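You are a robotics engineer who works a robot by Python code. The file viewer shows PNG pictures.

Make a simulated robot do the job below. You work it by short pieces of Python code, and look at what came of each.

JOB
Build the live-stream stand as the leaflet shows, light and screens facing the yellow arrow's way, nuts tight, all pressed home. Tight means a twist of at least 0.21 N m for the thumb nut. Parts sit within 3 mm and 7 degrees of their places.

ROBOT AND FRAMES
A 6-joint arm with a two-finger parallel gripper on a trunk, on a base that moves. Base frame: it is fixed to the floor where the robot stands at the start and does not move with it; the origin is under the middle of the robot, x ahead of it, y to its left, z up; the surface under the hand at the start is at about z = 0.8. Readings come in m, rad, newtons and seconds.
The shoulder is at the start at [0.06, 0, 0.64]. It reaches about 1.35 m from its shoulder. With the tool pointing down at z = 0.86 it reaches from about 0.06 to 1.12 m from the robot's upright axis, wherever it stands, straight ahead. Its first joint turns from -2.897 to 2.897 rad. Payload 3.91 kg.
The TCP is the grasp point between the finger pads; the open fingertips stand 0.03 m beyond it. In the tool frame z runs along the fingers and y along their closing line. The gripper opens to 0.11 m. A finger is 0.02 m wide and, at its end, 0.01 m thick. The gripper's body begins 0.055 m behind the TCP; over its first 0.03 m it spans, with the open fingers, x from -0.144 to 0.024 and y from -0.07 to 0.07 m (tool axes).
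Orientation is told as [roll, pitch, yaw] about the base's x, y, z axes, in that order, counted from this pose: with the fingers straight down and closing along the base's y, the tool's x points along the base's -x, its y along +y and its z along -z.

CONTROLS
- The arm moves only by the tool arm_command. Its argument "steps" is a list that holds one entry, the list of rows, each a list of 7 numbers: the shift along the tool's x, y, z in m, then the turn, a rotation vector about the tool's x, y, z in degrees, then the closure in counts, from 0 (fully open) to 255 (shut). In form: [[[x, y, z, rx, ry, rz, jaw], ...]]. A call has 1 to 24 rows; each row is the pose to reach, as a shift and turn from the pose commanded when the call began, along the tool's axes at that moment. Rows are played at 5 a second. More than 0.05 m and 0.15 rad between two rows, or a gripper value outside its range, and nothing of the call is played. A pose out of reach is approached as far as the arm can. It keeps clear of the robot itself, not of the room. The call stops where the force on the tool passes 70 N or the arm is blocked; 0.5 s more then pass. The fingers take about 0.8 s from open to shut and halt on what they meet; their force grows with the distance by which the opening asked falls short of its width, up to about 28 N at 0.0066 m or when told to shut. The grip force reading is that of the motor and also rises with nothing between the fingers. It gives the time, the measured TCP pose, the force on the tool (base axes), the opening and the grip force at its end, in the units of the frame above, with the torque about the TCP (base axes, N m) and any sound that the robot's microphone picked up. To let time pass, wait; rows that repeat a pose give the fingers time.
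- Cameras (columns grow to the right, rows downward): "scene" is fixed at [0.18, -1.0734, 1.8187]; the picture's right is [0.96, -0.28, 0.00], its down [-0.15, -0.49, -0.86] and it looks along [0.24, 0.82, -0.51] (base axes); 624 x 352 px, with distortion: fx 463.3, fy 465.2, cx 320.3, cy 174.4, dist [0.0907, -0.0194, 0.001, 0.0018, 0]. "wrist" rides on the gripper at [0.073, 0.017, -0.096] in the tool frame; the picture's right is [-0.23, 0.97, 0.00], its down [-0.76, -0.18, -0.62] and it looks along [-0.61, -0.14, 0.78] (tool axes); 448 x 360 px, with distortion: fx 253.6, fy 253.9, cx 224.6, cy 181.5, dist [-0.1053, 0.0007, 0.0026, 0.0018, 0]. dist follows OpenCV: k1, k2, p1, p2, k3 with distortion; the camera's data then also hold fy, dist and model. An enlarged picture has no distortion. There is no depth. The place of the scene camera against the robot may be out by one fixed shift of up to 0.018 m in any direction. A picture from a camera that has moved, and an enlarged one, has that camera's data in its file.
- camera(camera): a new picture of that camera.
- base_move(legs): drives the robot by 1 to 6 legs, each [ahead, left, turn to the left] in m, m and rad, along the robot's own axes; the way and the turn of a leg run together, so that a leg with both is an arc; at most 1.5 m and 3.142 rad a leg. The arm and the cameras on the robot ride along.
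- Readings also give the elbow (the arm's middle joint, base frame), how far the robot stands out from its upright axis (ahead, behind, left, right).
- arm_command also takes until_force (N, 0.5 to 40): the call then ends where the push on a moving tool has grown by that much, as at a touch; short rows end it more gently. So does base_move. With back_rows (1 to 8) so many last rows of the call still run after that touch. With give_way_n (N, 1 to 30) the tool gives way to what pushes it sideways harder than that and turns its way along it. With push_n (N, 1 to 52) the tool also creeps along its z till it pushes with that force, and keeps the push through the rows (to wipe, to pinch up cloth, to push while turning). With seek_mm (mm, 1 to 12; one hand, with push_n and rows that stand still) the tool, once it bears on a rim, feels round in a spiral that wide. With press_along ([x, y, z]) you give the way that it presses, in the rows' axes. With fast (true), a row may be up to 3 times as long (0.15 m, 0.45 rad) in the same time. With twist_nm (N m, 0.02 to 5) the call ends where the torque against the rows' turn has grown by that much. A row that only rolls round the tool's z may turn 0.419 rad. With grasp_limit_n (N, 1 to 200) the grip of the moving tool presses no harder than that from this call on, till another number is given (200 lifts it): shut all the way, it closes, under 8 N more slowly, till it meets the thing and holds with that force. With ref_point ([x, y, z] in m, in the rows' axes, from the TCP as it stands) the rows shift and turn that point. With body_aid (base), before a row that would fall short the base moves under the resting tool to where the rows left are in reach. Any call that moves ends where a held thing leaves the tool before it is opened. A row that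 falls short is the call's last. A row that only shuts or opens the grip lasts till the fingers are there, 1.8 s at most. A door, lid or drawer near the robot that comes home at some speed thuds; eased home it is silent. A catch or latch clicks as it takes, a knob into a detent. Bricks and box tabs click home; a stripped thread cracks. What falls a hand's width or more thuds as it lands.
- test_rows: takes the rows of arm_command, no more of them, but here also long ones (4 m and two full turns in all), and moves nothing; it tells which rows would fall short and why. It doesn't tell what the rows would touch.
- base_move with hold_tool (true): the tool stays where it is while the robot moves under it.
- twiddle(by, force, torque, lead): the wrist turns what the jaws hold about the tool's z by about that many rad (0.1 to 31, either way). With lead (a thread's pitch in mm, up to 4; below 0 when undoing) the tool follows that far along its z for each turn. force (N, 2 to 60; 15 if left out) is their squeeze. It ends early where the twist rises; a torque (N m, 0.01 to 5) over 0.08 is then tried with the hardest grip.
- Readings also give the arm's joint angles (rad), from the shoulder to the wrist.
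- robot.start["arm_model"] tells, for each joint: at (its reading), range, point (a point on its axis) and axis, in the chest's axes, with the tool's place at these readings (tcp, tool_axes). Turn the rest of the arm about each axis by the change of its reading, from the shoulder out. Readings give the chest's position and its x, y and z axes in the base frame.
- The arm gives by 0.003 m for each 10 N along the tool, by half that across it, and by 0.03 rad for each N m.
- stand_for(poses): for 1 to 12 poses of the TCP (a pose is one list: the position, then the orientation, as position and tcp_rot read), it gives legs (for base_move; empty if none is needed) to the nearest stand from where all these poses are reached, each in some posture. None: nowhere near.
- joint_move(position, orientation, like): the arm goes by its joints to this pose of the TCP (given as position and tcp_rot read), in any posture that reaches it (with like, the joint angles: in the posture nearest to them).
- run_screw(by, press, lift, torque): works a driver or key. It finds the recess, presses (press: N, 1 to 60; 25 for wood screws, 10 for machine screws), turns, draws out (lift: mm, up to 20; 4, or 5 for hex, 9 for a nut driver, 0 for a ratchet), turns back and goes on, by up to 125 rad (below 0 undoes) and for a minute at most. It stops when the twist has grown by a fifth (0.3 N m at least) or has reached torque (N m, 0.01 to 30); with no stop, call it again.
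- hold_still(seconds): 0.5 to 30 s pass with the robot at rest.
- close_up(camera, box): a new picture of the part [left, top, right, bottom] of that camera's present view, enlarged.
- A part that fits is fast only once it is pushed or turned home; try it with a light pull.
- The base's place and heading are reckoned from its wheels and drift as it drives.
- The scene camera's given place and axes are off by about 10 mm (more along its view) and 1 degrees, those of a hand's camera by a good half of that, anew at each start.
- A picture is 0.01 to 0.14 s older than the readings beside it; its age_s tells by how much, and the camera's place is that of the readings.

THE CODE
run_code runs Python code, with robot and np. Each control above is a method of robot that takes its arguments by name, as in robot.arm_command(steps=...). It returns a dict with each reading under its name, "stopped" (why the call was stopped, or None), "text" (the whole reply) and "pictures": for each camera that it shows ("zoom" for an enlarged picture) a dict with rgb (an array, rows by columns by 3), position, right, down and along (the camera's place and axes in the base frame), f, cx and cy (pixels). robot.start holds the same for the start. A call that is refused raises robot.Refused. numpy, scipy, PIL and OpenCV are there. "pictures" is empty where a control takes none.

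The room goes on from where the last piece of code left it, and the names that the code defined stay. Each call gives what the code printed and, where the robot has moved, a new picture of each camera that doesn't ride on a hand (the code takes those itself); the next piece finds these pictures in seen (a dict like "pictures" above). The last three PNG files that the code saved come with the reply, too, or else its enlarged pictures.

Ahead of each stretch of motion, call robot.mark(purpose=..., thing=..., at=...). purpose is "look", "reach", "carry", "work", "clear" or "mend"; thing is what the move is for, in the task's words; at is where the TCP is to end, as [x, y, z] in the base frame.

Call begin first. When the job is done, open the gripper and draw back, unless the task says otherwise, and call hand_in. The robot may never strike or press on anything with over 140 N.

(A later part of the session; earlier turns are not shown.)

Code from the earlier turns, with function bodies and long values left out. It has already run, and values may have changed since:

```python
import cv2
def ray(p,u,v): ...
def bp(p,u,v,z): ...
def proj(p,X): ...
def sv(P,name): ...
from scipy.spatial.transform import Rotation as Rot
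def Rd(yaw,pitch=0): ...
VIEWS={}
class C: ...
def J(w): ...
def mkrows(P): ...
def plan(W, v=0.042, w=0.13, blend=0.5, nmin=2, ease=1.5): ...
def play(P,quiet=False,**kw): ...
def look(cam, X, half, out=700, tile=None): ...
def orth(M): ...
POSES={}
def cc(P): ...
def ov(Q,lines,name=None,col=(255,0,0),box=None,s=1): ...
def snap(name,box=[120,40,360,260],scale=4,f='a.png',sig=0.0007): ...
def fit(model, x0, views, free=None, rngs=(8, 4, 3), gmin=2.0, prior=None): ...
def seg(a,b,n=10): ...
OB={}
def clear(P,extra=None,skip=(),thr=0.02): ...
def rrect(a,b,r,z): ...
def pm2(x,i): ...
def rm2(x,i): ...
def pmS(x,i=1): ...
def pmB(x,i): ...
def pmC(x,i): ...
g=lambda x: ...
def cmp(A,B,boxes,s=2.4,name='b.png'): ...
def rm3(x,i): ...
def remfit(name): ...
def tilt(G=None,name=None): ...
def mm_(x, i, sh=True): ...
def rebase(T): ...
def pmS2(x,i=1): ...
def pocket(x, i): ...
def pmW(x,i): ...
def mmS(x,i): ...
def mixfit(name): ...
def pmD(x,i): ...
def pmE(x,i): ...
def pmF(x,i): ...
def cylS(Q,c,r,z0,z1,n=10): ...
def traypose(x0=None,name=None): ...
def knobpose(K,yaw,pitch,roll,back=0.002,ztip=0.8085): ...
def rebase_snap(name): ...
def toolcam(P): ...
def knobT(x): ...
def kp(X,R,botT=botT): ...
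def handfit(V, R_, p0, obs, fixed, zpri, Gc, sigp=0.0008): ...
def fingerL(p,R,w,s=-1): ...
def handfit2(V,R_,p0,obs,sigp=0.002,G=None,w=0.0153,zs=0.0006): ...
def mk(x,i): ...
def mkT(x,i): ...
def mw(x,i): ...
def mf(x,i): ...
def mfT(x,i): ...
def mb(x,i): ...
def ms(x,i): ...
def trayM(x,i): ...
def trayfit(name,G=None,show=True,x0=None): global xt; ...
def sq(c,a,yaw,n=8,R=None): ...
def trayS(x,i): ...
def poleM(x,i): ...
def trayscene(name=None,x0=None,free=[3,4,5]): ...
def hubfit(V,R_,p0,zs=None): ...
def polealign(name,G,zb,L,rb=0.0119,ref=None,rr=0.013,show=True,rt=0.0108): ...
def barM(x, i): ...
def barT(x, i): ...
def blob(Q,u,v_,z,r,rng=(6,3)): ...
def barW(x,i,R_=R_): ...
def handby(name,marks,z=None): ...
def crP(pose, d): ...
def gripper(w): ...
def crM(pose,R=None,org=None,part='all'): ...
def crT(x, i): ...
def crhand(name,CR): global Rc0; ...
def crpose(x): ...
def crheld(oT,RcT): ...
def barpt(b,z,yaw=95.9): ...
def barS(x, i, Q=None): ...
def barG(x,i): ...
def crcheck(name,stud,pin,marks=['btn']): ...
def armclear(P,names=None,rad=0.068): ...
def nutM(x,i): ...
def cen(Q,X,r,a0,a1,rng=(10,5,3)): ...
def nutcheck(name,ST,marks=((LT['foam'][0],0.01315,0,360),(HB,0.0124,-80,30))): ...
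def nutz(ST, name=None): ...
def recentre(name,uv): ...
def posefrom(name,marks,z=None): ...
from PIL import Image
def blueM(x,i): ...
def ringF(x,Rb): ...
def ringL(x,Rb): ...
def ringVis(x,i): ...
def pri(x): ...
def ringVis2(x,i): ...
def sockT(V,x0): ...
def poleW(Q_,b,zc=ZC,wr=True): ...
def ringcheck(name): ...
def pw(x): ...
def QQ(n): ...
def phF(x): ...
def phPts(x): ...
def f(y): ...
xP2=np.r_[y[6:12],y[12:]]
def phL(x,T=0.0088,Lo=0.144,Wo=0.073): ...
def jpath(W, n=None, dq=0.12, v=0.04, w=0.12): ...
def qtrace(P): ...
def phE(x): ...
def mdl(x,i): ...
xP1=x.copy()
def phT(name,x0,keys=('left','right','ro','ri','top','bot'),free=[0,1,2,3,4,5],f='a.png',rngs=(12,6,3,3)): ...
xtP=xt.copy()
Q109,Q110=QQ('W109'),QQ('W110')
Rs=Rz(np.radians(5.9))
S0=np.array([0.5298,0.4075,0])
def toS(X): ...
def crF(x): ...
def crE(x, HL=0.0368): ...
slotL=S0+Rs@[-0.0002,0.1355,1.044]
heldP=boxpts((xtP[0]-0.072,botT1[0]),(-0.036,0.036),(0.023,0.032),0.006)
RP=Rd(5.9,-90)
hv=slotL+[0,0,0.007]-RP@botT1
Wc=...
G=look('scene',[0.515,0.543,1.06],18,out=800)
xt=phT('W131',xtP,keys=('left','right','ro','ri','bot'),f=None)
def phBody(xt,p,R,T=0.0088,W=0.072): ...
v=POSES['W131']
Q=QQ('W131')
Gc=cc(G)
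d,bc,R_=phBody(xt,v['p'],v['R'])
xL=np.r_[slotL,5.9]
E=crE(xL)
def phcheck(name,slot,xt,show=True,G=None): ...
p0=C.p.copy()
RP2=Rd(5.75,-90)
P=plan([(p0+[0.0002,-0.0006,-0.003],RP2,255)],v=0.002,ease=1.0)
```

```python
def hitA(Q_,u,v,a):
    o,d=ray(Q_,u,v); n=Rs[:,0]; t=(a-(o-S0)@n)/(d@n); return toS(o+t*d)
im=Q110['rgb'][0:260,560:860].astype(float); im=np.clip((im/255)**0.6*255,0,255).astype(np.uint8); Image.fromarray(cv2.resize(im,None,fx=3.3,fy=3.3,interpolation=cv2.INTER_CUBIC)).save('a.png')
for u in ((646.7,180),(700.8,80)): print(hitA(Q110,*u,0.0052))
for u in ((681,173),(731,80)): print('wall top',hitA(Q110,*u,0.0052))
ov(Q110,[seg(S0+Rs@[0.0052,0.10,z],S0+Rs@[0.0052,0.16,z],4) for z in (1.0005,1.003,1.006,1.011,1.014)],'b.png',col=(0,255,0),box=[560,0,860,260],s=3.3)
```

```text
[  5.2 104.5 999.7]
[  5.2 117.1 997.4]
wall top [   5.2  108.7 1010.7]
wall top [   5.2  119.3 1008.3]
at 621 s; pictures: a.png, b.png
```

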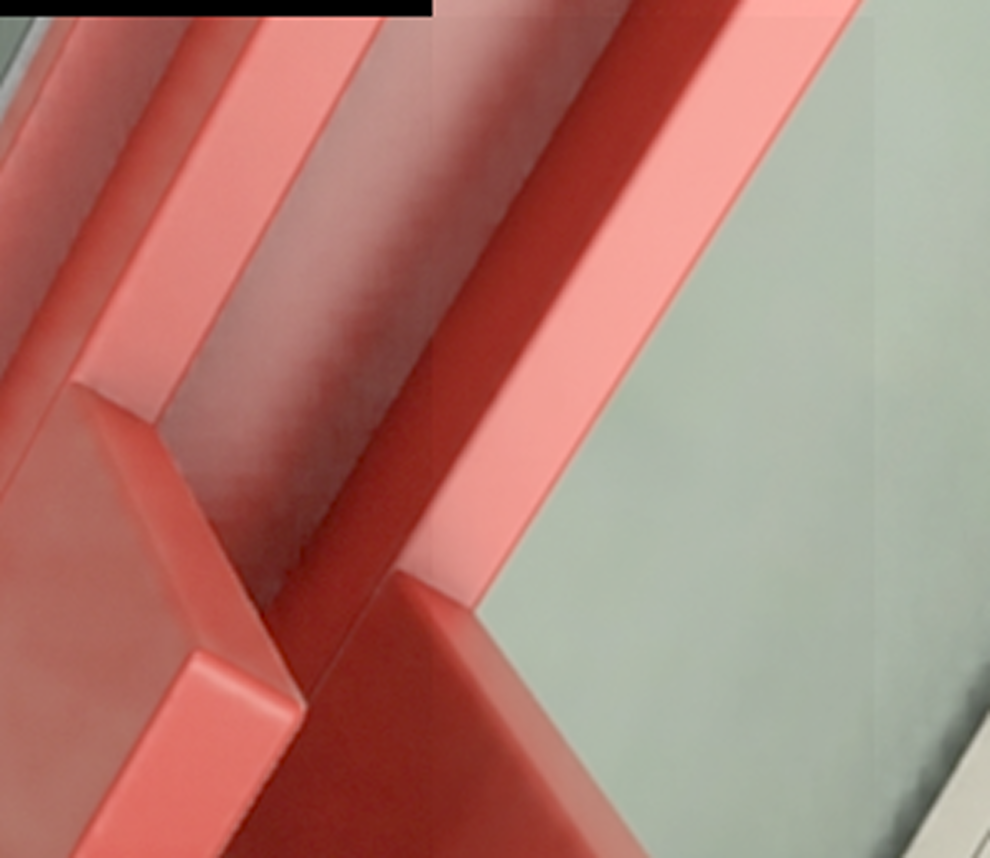

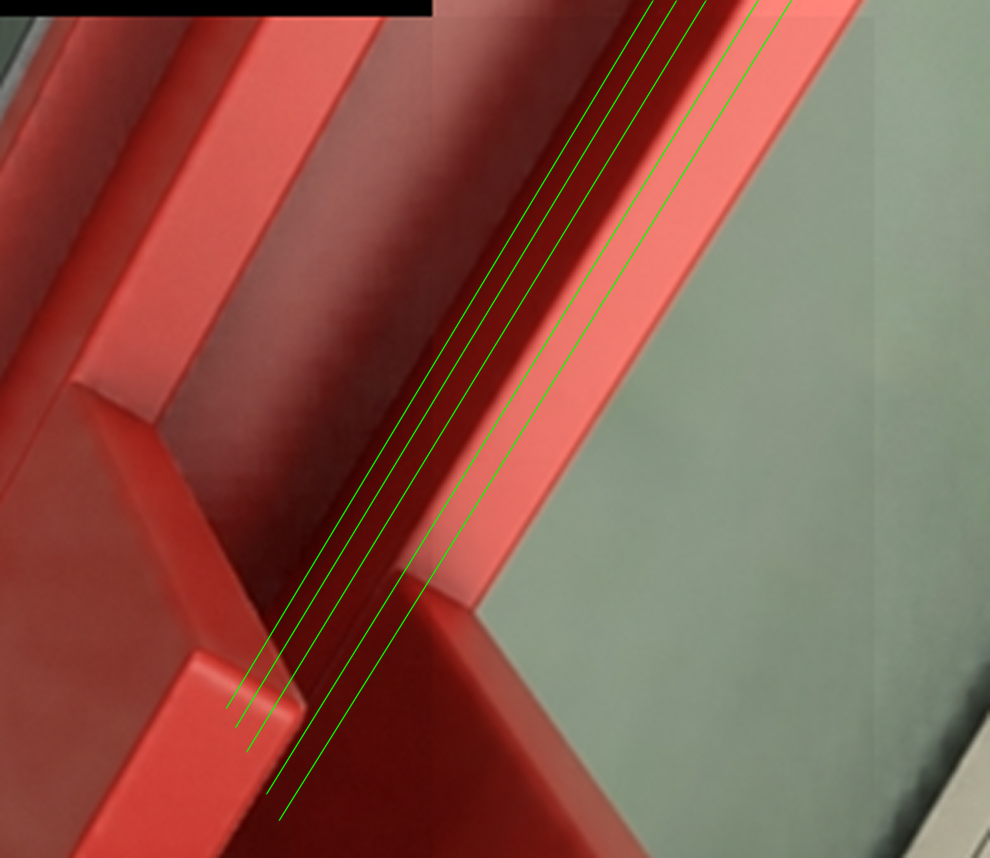

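```python
p0=C.p.copy(); c=Rs@np.array([0.0009,0.0001,0]); RP3=Rd(5.65,-90)
zs=np.array([1.2,2.5,3.6,4.3,5.0,5.7,6.4,7.1,7.9,9,10.5,12.5,15,18,21,24,27,30,33,36,38.5,40.5,42,42])/1000
P=[(p0+c*min(1,z/0.0012)-[0,0,z],RP3,255) for z in zs]
r=play(P,until_force=2.5)
V=snap('W133',box=[0,0,448,260],scale=2.6,f='c.png')
G=look('scene',slotL+[0,0,0.0],18,out=800); sv(G,'b.png')
```

```text
t 625.9 pos [0.4883 0.5385 1.0785] rpy [  8.88 -89.84  -2.86] F [0.4, 0.8, -1.7] T [-0.01, 0.06, -0.02] w 0.0714 gf 28.5 stop: None
    joints allow a turn about the tool's z of: [0.873, -4.887]
    rows 24 meas-cmd mm/deg [-0.25 -0.16  0.82  0.01  0.16  0.37]
W133 cam-cmd [ 1.3 -0.9  2.6] [0.05 0.05 0.54]
at 626 s; pictures: scene, c.png, b.png
```

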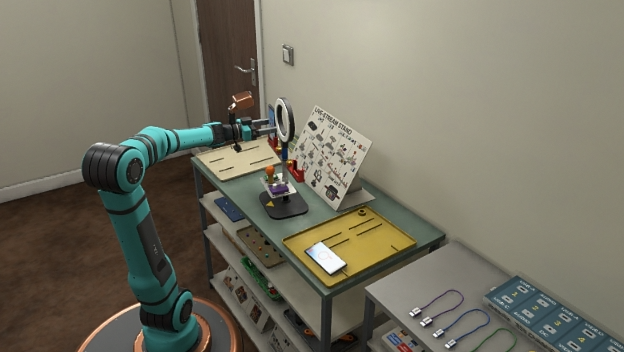

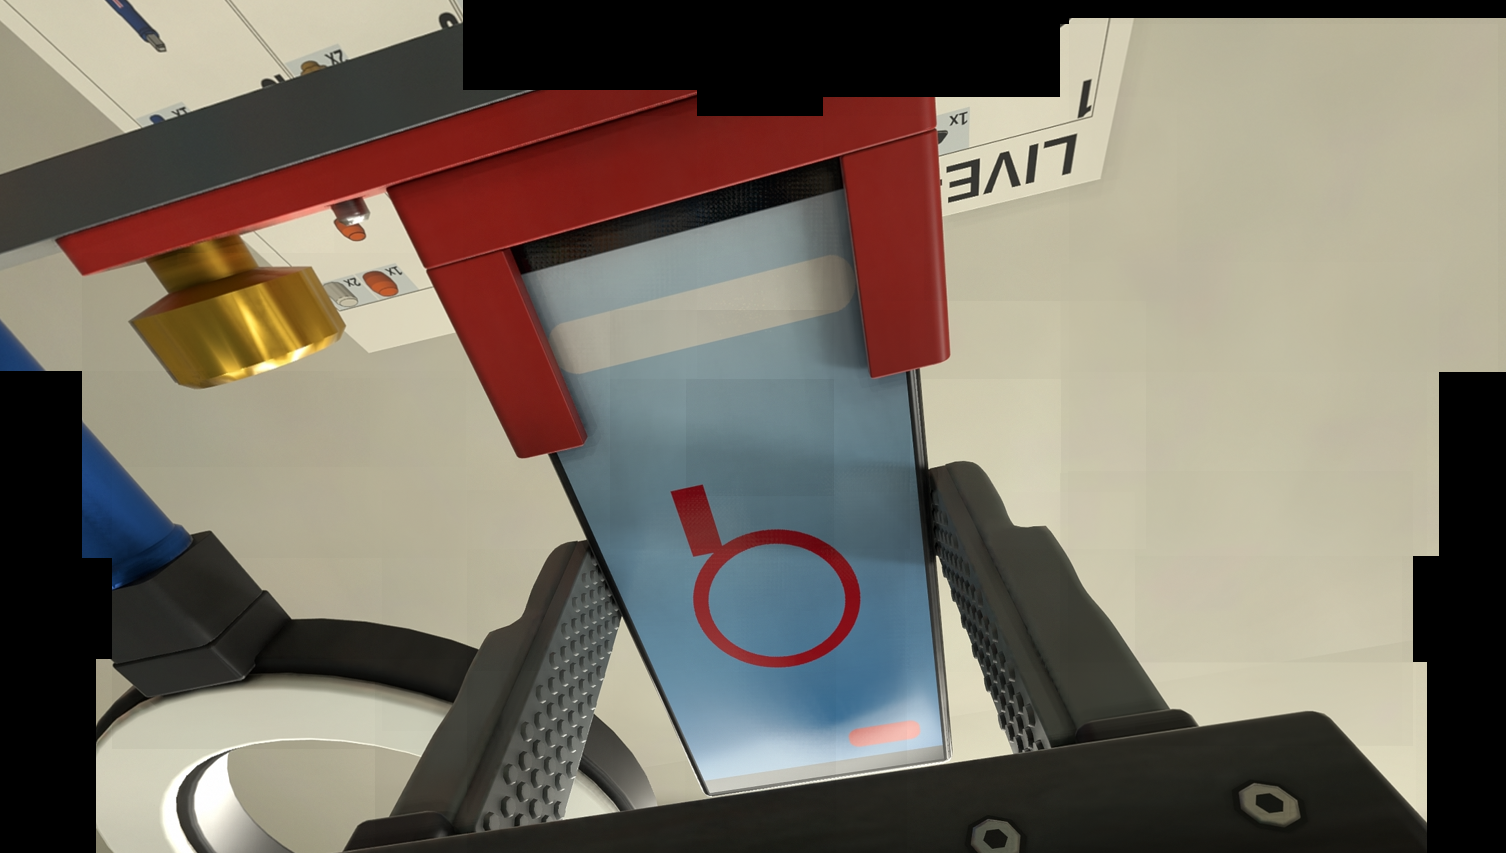

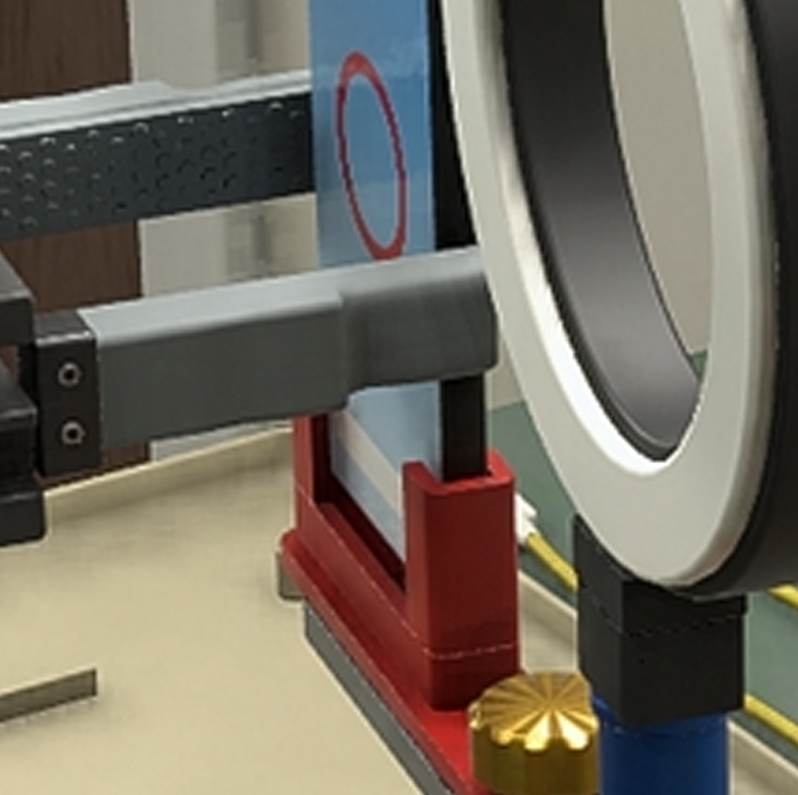

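```python
def hitT(name,u,v,zt):
    return np.round(bp(toolcam(VIEWS[name]),u,v,zt)*1000,1)
zm=xt[2]+0.0041
for nm,u in (('U foot',(387,188)),('low wall R',(510,248)),('low wall L',(843,153)),('top R',(521,458)),('top R in',(585,444)),('top L in',(871,378)),('top L',(949,357))): print(nm,hitT('W133',*u,zm-0.008))
print('phone bottom',hitT('W131',660,157,xt[2]+0.002),hitT('W131',500,200,xt[2]+0.002),xt[:3])
```

```text
U foot [ 77.  -38.5  19.2]
low wall R [ 65.9 -24.6  19.2]
low wall L [66.2 26.9 19.2]
top R [ 34.1 -38.2  19.2]
top R in [ 34.  -25.7  19.2]
top L in [34.1 26.6 19.2]
top L [34.6 39.9 19.2]
phone bottom [71.5  0.6 25.1] [ 71.9 -25.3  25.1] [-0.0026 -0.0001  0.0231]
at 626 s; pictures: none, as the robot has not moved
```

```python
p0=C.p.copy(); c=Rs@np.array([0.0,0.0005,0])
zs=np.r_[0.0015,0.003,0.004,np.arange(0.0046,0.0095,0.00035)]
P=[(p0+c*min(1,z/0.003)-[0,0,z],RP3,255) for z in zs]
r=play(P,until_force=2.0)
V=snap('W134',box=[0,0,448,260],scale=2.6,f='c.png')
G=look('scene',slotL+[0,0,0.0],18,out=800); sv(G,'b.png')
```

```text
t 628.3 pos [0.4896 0.5404 1.0742] rpy [-17.65 -89.9   23.78] F [-0.6, 0.7, -2.0] T [-0.05, 0.02, -0.02] w 0.0714 gf 27.9 stop: stopped in row 9: the force on the tool changed by as much as was asked; the commanded pose now lies on the row's line, as far along as the tool got
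    joints allow a turn about the tool's z of: [0.873, -4.887] | stopped in row 9: the force on the tool changed by as much as was asked; the commanded pose now lies on the row's line, as far along as the tool got
    rows 17 meas-cmd mm/deg [ 1.1   1.24  5.67 -0.04  0.09  0.48]
W134 cam-cmd [0.6 0.1 5.4] [0.01 0.05 0.4 ]
at 628 s; pictures: scene, c.png, b.png
```

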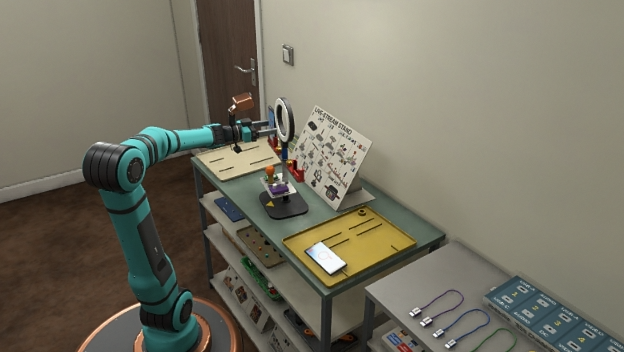

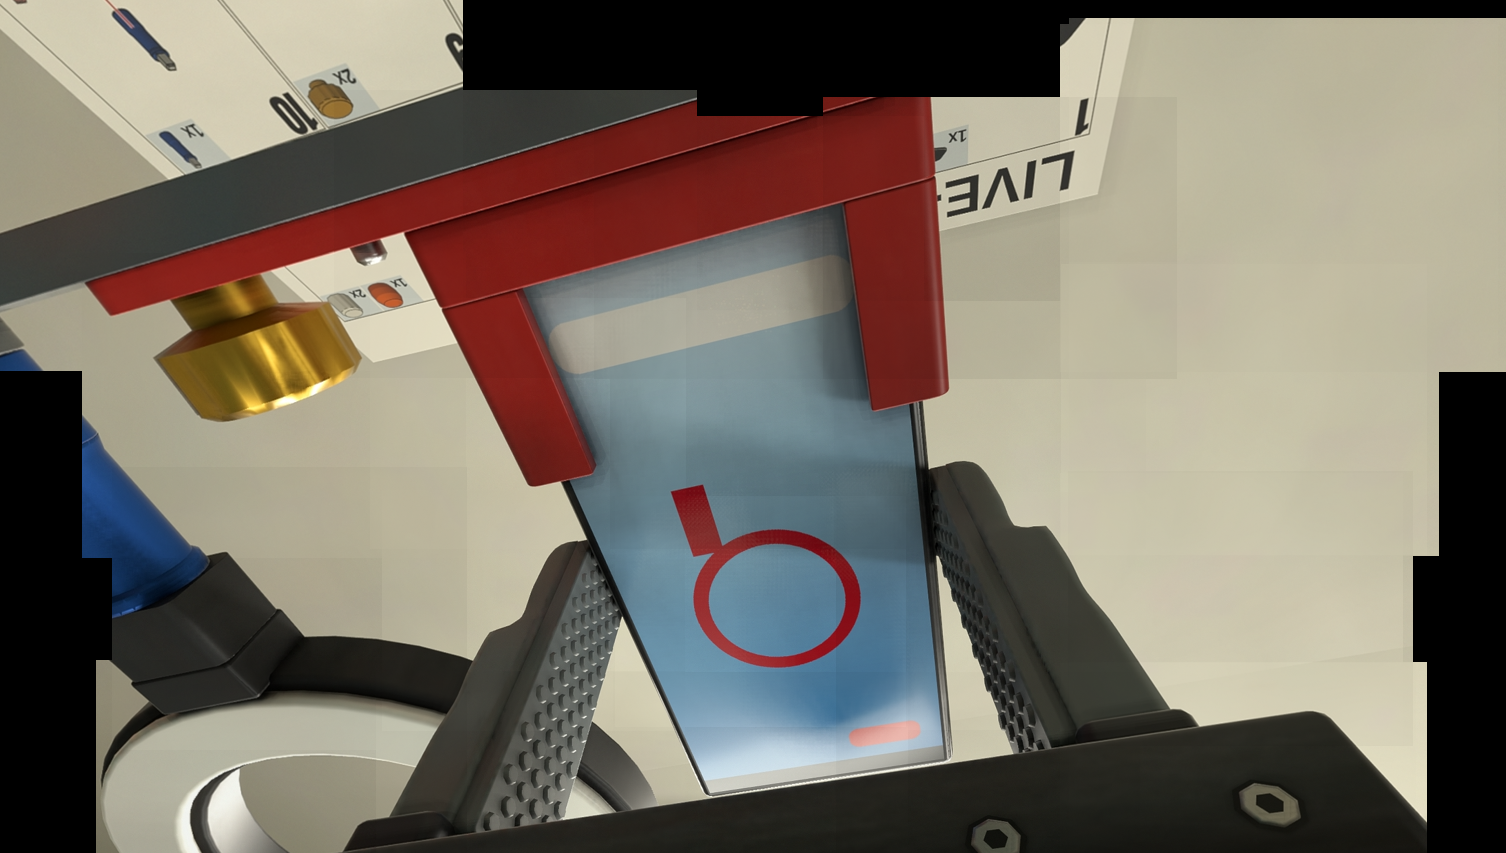

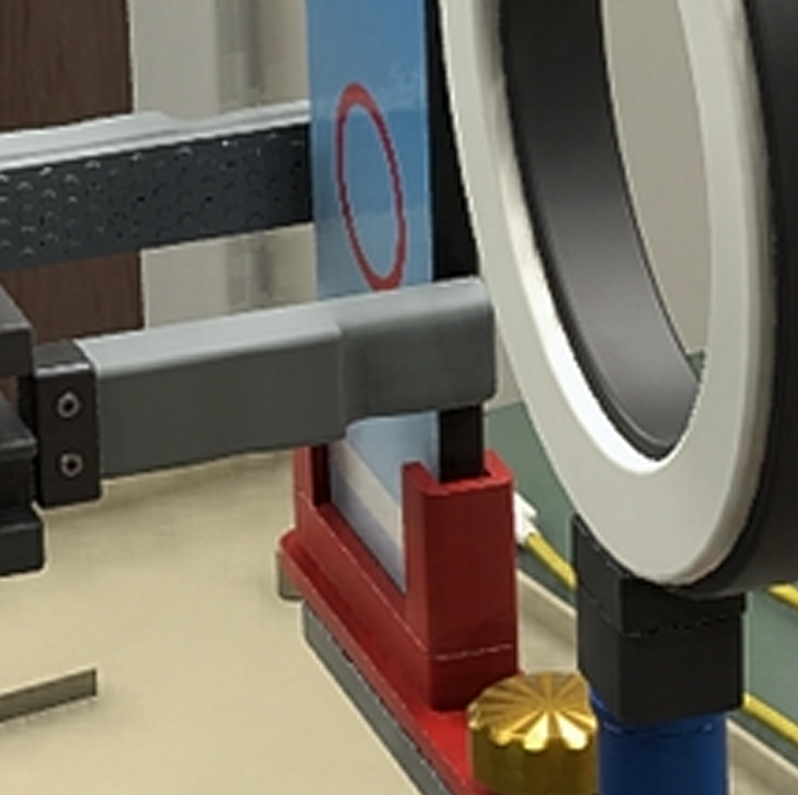

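```python
for nm,u in (('U foot',(405,234)),('low wall R',(521,289)),('low wall L',(845,203)),('top R',(531,486)),('top R in',(594,473)),('top L in',(873,410)),('top L',(948,391))): print(nm,hitT('W134',*u,zm-0.008))
print(C.p, POSES['W134']['p'],POSES['W133']['p'])
```

```text
U foot [ 71.2 -39.2  19.2]
low wall R [ 60.3 -25.5  19.2]
low wall L [60.2 26.2 19.2]
top R [ 28.5 -39.   19.2]
top R in [ 28.3 -26.3  19.2]
top L in [28.5 26.2 19.2]
top L [28.9 39.3 19.2]
[0.4885 0.5392 1.0685] [0.4894 0.5398 1.0741] [0.4891 0.5381 1.0794]
at 628 s; pictures: none, as the robot has not moved
```

```python
C.p=np.array([0.4885,0.5392,1.0735])
OB['phL']=(slotL*[1,1,0]+[0,0,1.075],Rs,np.array([0.0045,0.036,0.073]))
c2,R2=phF(xP2); RG2=orth(R2@Rd(0)); g2_=c2+R2@[-0.003,0,0.030-0.0068]; print(c2,g2_)
sv_=(C.p.copy(),C.R.copy(),C.jaw); C.jaw=J(0.086); p0=C.p.copy()
W2_=[(p0+Rs@[-0.062,0,0.006],C.R,J(0.086)),([0.405,0.30,1.115],Rd(12,-52),None),([0.48,0.075,1.06],Rd(55,-15),None),([0.562,0.032,0.945],Rd(102,0),None),(g2_+R2@[0,0,0.035],RG2,None)]
P=plan(W2_,v=0.045,w=0.135,blend=0.45); C.p,C.R,C.jaw=sv_
clear(P,thr=0.04); armclear(P); qtrace(P)
C.jaw=J(0.086); print(robot.test_rows(steps=[mkrows(P[:24])])['text'][:400]); C.jaw=255
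```

```text
[0.5707 0.0373 0.8172] [0.5688 0.0334 0.8402]
rows 24 clear: {'fingers-table': (34, 23), 'fingers-crL': (22, 0), 'fingers-ring': (3, 0), 'fingers-phL': (10, 0)}
   end q [ 0.25 -0.11  2.06  0.08  1.09 -2.18] max step 0.39 err 0.0000 margin 0.35
arm: {}
[0.474 0.538 1.075] [-1.04 -0.24  2.18 -1.83  0.98  2.01] 0.0
[0.438 0.529 1.079] [-1.1  -0.29  2.21 -1.77  1.03  1.96] 0.0
[0.424 0.497 1.085] [-1.09 -0.37  2.22 -1.63  0.97  1.83] 0.0
[0.419 0.454 1.092] [-1.02 -0.45  2.21 -1.43  0.87  1.62] 0.0
[0.415 0.411 1.098] [-0.93 -0.52  2.2  -1.18  0.79  1.35] 0.0
[0.411 0.368 1.105] [-0.81 -0.58  2.17 -0.88  0.76  1.03] 0.0
[0.408 0.325 1.111] [-0.65 -0.62  2.14 -0.55  0.77  0.67] 0.0
[0.41  0.288 1.111] [-0.46 -0.63  2.11 -0.23  0.81  0.28] 0.0
[0.419 0.257 1.105] [-0.27 -0.61  2.09  0.03  0.87 -0.1 ] 0.0
[0.429 0.227 1.097] [-0.12 -0.57  2.07  0.21  0.98 -0.41] 0.0
[0.439 0.197 1.09 ] [ 0.01 -0.53  2.04  0.3   1.1  -0.65] 0.0
[0.449 0.167 1.082] [ 0.11 -0.48  2.    0.34  1.21 -0.84] 0.0
[0.459 0.137 1.075] [ 0.18 -0.42  1.97  0.33  1.31 -0.99] 0.0
[0.469 0.107 1.068] [ 0.24 -0.36  1.93  0.3   1.39 -1.13] 0.0
[0.48  0.08  1.059] [ 0.27 -0.31  1.9   0.25  1.46 -1.25] 0.0
[0.492 0.069 1.043] [ 0.27 -0.27  1.89  0.22  1.46 -1.37] 0.0
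[0.504 0.062 1.026] [ 0.27 -0.24  1.9   0.18  1.45 -1.49] 0.0
[0.517 0.056 1.008] [ 0.26 -0.21  1.9   0.14  1.43 -1.61] 0.0
[0.529 0.049 0.991] [ 0.25 -0.18  1.91  0.11  1.41 -1.72] 0.0
[0.542 0.043 0.973] [ 0.24 -0.15  1.91  0.07  1.38 -1.83] 0.0
[0.554 0.036 0.955] [ 0.23 -0.13  1.92  0.03  1.35 -1.94] 0.0
[0.562 0.032 0.927] [ 0.23 -0.11  1.96  0.02  1.27 -2.04] 0.0
[0.564 0.032 0.889] [ 0.24 -0.11  2.03  0.06  1.14 -2.14] 0.0
[0.565 0.032 0.875] [ 0.25 -0.11  2.06  0.08  1.09 -2.18] 0.0
every row is in reach
at 628 s; pictures: scene
```

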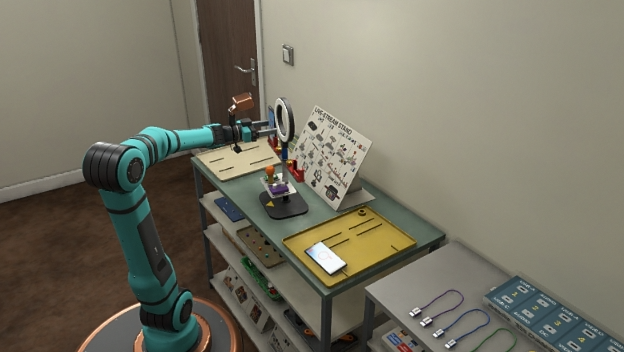

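```python
robot.mark(purpose='clear',thing='phone',at=[0.427,0.533,1.08])
r=play([(p0,RP3,J(0.078)),(p0,RP3,J(0.086))])
V=snap('W135',box=[0,0,448,260],scale=2.6,f='c.png')
G=look('scene',slotL+[0,0,0.0],18,out=800); sv(G,'b.png')
GF=look('scene',[0.5298,0.4075,1.02],85,out=1000); sv(GF,'a.png')
```

```text
t 630.0 pos [0.4898 0.54   1.0741] rpy [ 75.11 -89.73 -69.27] F [0.7, 0.4, -0.4] T [0.01, 0.02, -0.01] w 0.0854 gf 0.1 stop: None
    mean force: [0.06, 0.05, -0.17] | joints allow a turn about the tool's z of: [0.873, -4.887]
    rows 2 meas-cmd mm/deg [1.3  0.8  0.6  0.26 0.1  0.19]
W135 cam-cmd [ 2.3  0.9 -0.2] [0.34 0.1  0.08]
at 630 s; pictures: scene, c.png, b.png, a.png
```

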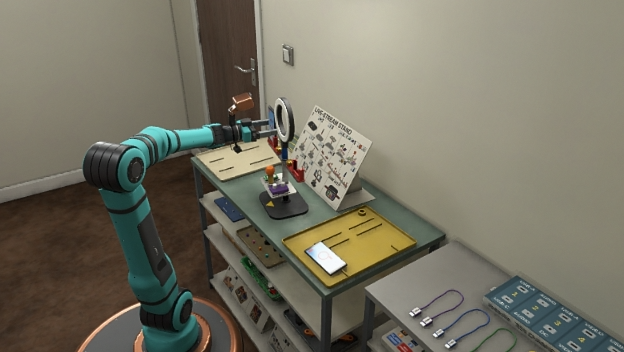

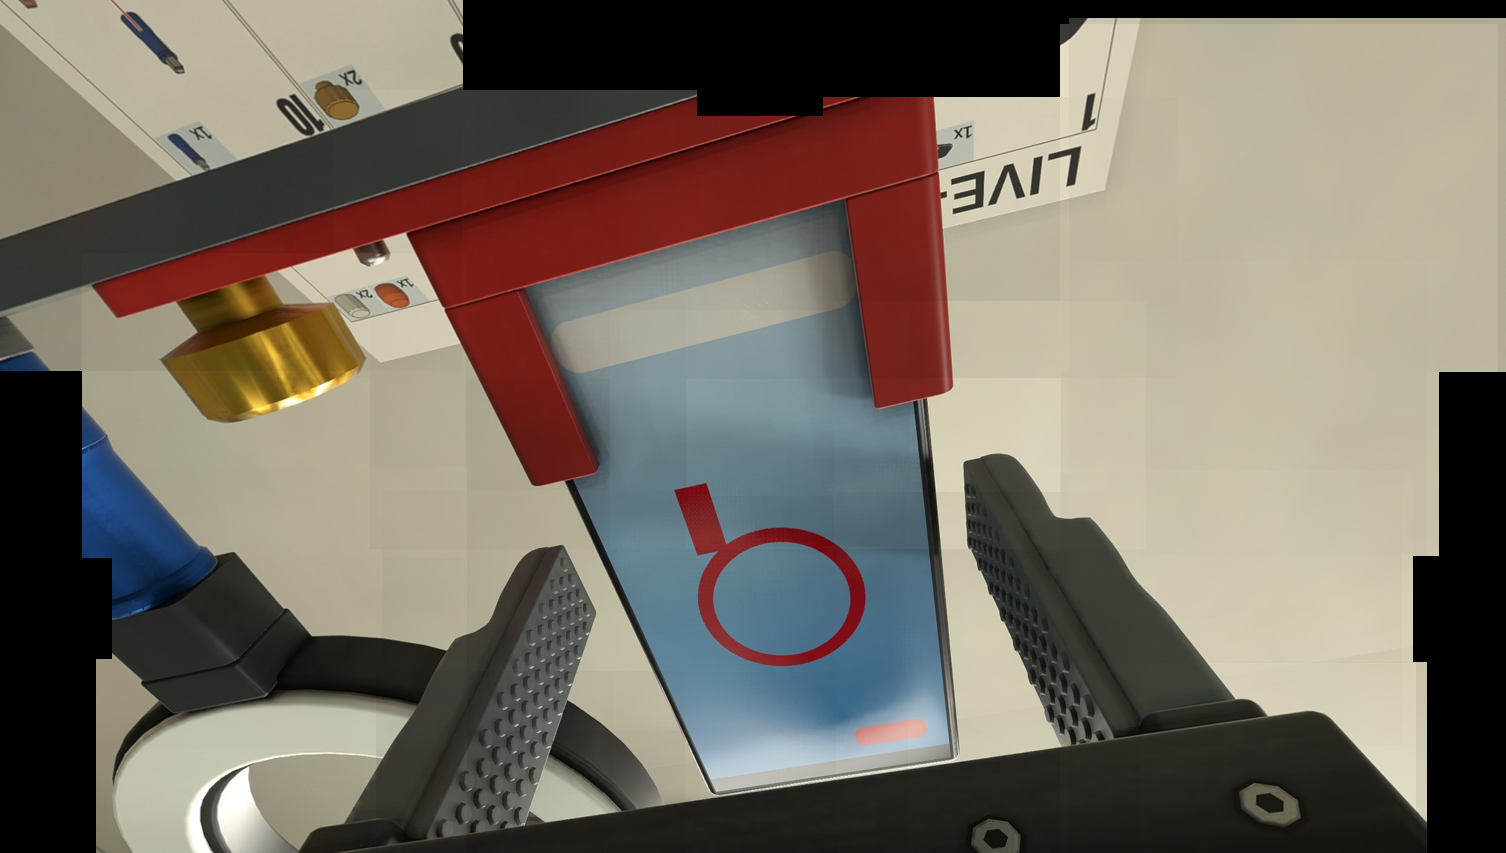

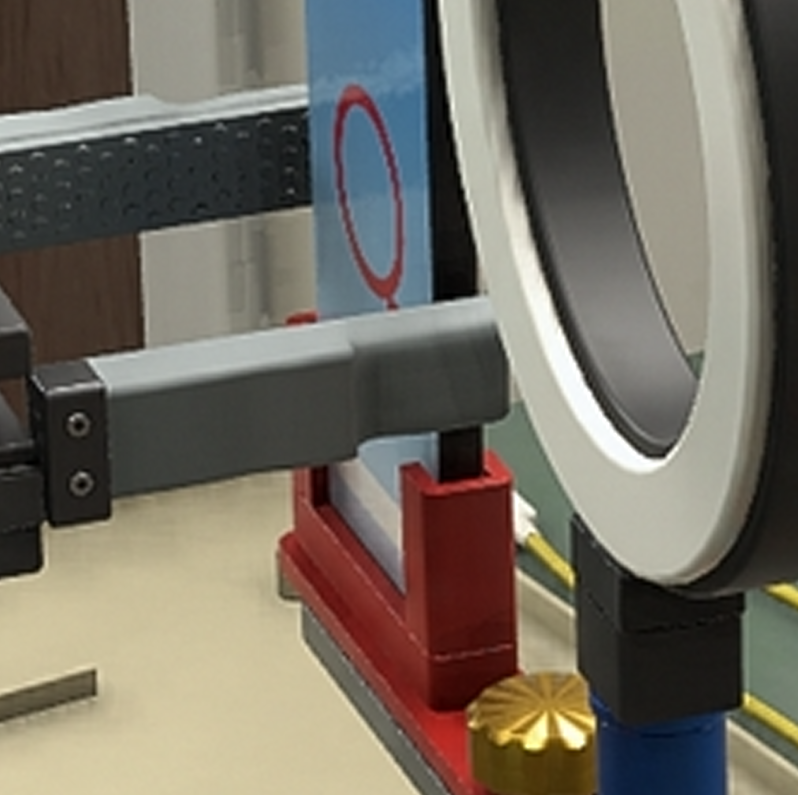

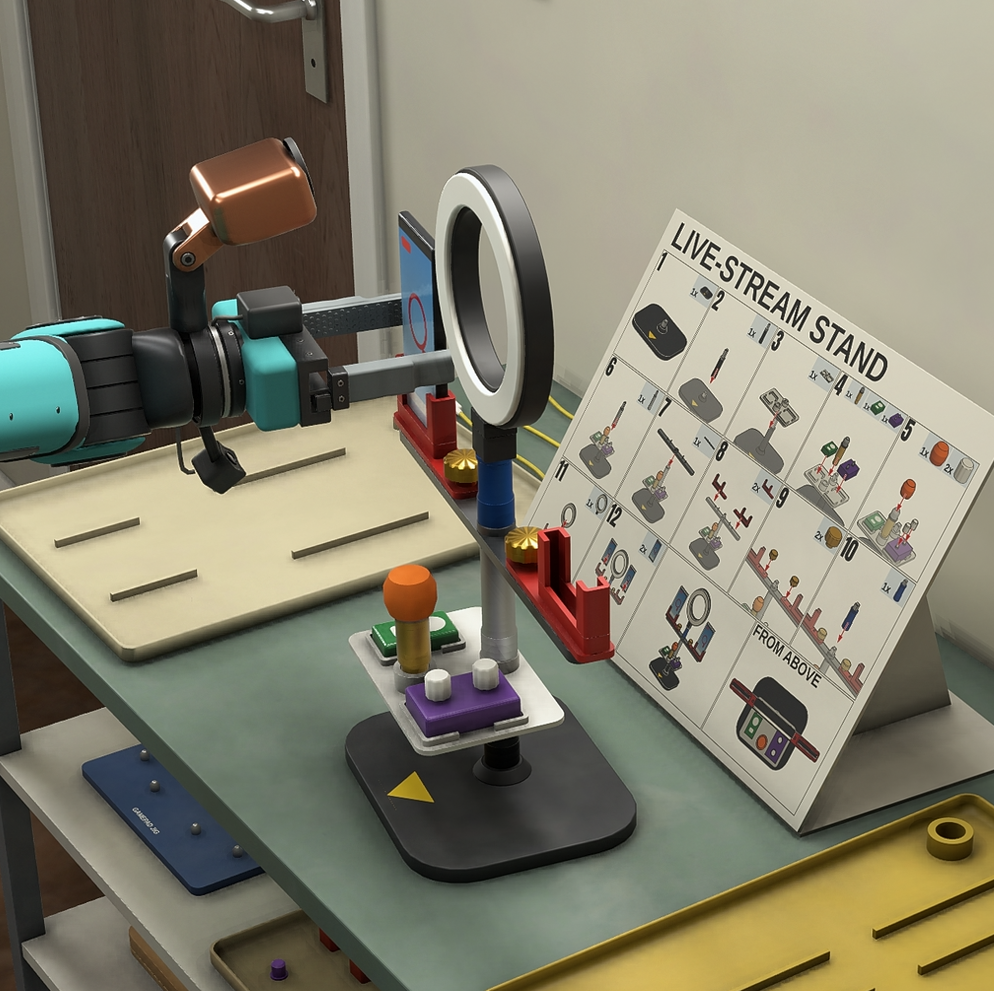

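```python
slotR=S0+Rs@[0.0,-0.1355,1.044]
GRt=look('scene',slotR+[0,0,-0.01],15,out=800); ov(cc(GRt),list(crE(np.r_[slotR,5.9]).values()),'b.png',col=(0,255,0),s=1.3)
P=plan(W2_,v=0.045,w=0.135,blend=0.45); assert len(P)<=24
robot.mark(purpose='reach',thing='phone',at=[float(x) for x in g2_])
r=play(P)
V=snap('W136',box=[40,20,410,280],scale=3,f=None); v=POSES['W136']
xt0=np.r_[v['R'].T@(c2-v['p']),Rot.from_matrix(v['R'].T@R2).as_euler('xyz'),xP1[6:13]]
xt=phT('W136',xt0)
c_,R_=phF(xt); print(v['p']+v['R']@c_,np.degrees(Rot.from_matrix(v['R']@R_).as_euler('xyz')))
```

```text
t 636.4 pos [0.5658 0.0329 0.871 ] rpy [ -7.68  -0.74 108.86] F [1.0, -1.0, 0.4] T [0.01, -0.02, -0.03] w 0.0854 gf 0.0 stop: None
    joints allow a turn about the tool's z of: [5.061, -0.698]
    rows 24 meas-cmd mm/deg [ 1.25  1.16 -3.92  0.5   0.    0.25]
W136 cam-cmd [ 2.9  2.6 -3.4] [ 0.3  -0.05  0.14]
phone in tool [-1.97  1.88 54.86] rot vs square [0.36 0.91 0.21] 0.27
[0.5709 0.0378 0.8167] [ -8.0301   0.2341 108.478 ]
at 636 s; pictures: scene, b.png, a.png
```

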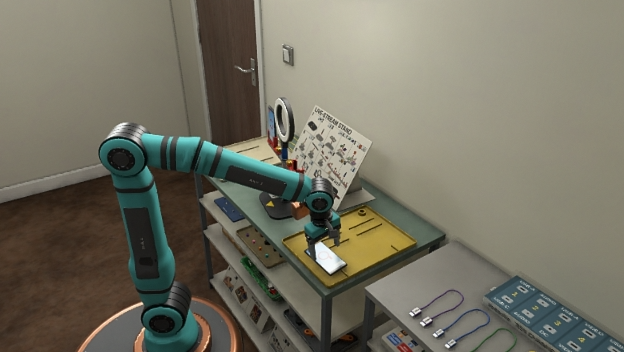

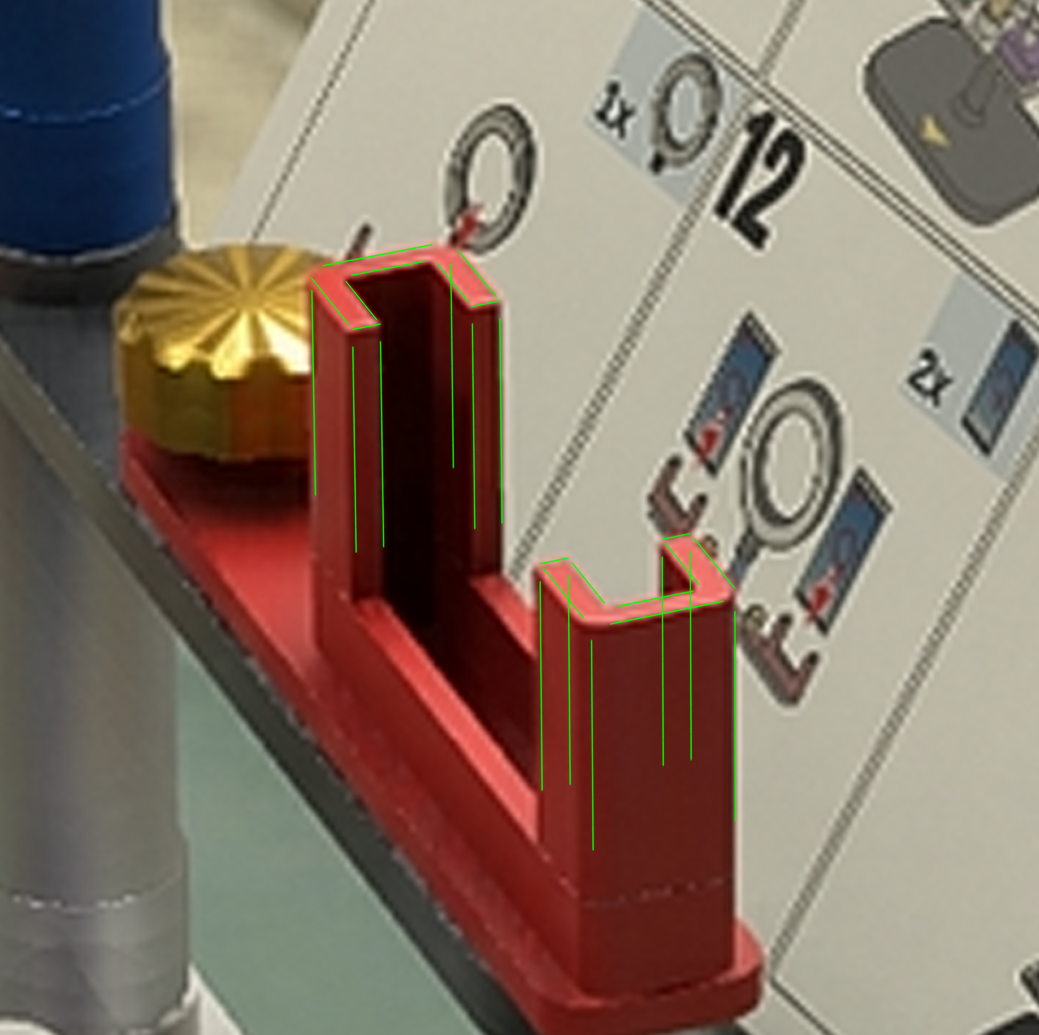

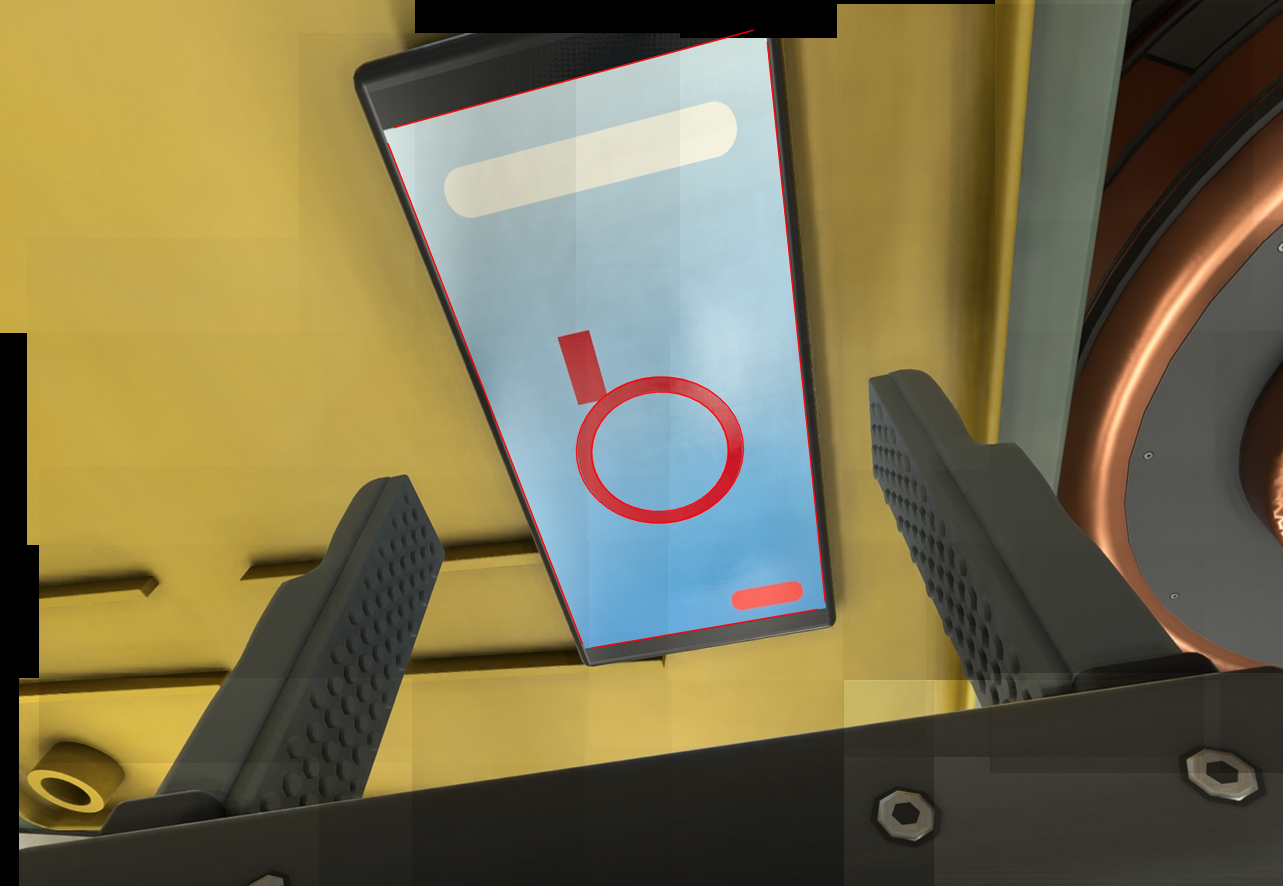

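```python
c2=np.array([0.5709,0.0378,0.8169]); R2=Rot.from_euler('xyz',np.radians([-7.6,0.2,108.5])).as_matrix(); RG2=orth(R2@Rd(0))
g2_=c2+R2@[-0.003,0,0.030-0.0056]; cmd=g2_+[-0.0008,-0.0008,0.0002]; print(g2_)
P=plan([(cmd+R2@[0,0,0.016],RG2,J(0.084)),(cmd,RG2,J(0.080))],v=0.007,w=0.04,ease=1.5,blend=0.3); P.append(P[-1])
r=play(P)
V=snap('W137',box=[40,20,410,280],scale=3,f=None); v=POSES['W137']
xt0=np.r_[v['R'].T@(c2-v['p']),Rot.from_matrix(v['R'].T@R2).as_euler('xyz'),xP1[6:13]]
xt=phT('W137',xt0)
```

```text
[0.5688 0.034  0.8411]
t 638.4 pos [0.5698 0.0348 0.8411] rpy [ -7.51  -0.06 108.8 ] F [0.7, -0.8, -0.3] T [-0.02, 0.0, 0.0] w 0.0801 gf 0.0 stop: None
    joints allow a turn about the tool's z of: [5.061, -0.698]
    rows 8 meas-cmd mm/deg [ 1.84  1.59 -0.2   0.21  0.17  0.3 ]
W137 cam-cmd [2.3 2.8 0. ] [0.35 0.16 0.3 ]
phone in tool [-2.75  2.01 23.06] rot vs square [0.22 0.49 0.25] 0.26
at 638 s; pictures: scene, a.png
```

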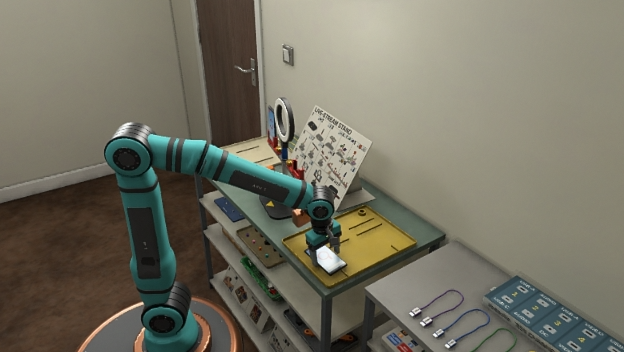

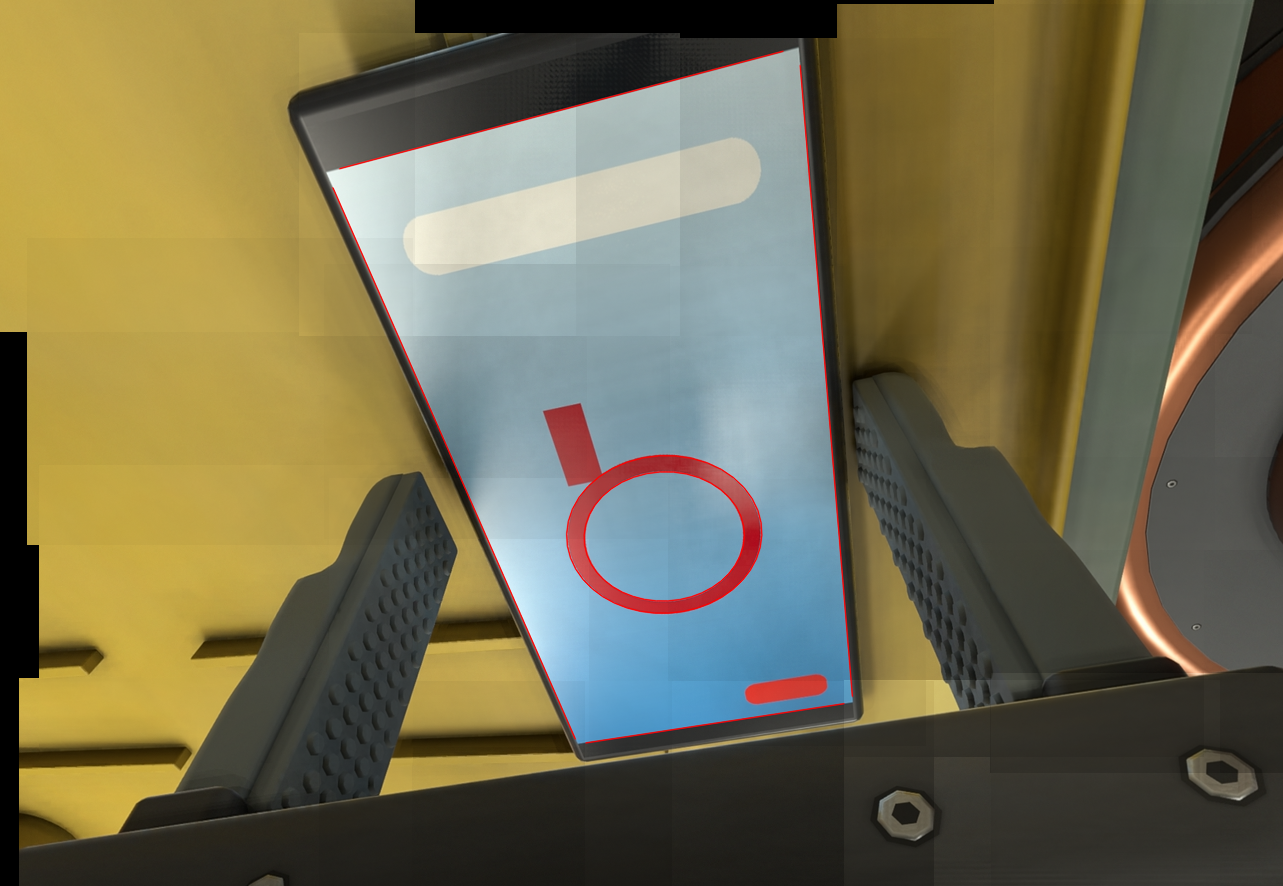

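```python
g2=C.p+RG2@[0,0.002,0.0]
r=play([(g2,RG2,J(0.076)),(g2,RG2,255)],grasp_limit_n=200)
V=snap('W138',box=[40,20,410,280],scale=3,f=None); xt[1]-=0.002; xt=phT('W138',xt,f=None)
robot.mark(purpose='carry',thing='phone',at=[0.516,0.270,1.074])
P=plan([(g2+[0,0,0.02],Rd(108),255)],v=0.006,w=0.04,ease=1.5); P.append(P[-1])
r=play(P)
V=snap('W139',box=[40,20,410,280],scale=3,f=None); xt=phT('W139',xt)
```

```text
t 639.4 pos [0.5684 0.0337 0.8406] rpy [ -7.62  -0.06 108.8 ] F [0.9, -0.5, -0.5] T [-0.01, 0.0, 0.0] w 0.0715 gf 28.1 stop: None
    joints allow a turn about the tool's z of: [5.061, -0.698]
    rows 2 meas-cmd mm/deg [ 2.31  1.12 -0.43  0.25  0.06  0.3 ]
W138 cam-cmd [ 4.   1.7 -0.9] [0.26 0.05 0.24]
phone in tool [-3.02 -0.08 22.91] rot vs square [ 0.44  0.37 -0.04] 0.26
t 640.8 pos [0.569  0.0336 0.8598] rpy [ -0.4   -0.11 108.35] F [-0.1, 0.0, -1.2] T [-0.03, 0.03, 0.02] w 0.0715 gf 27.8 stop: None
    joints allow a turn about the tool's z of: [5.061, -0.873]
    rows 6 meas-cmd mm/deg [ 2.91  1.02 -1.23  0.23 -0.35  0.35]
W139 cam-cmd [ 2.8  1.4 -1.3] [ 0.24 -0.28  0.33]
phone in tool [-3.03 -0.08 22.89] rot vs square [ 0.36  0.39 -0.06] 0.25
at 641 s; pictures: scene, a.png
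```

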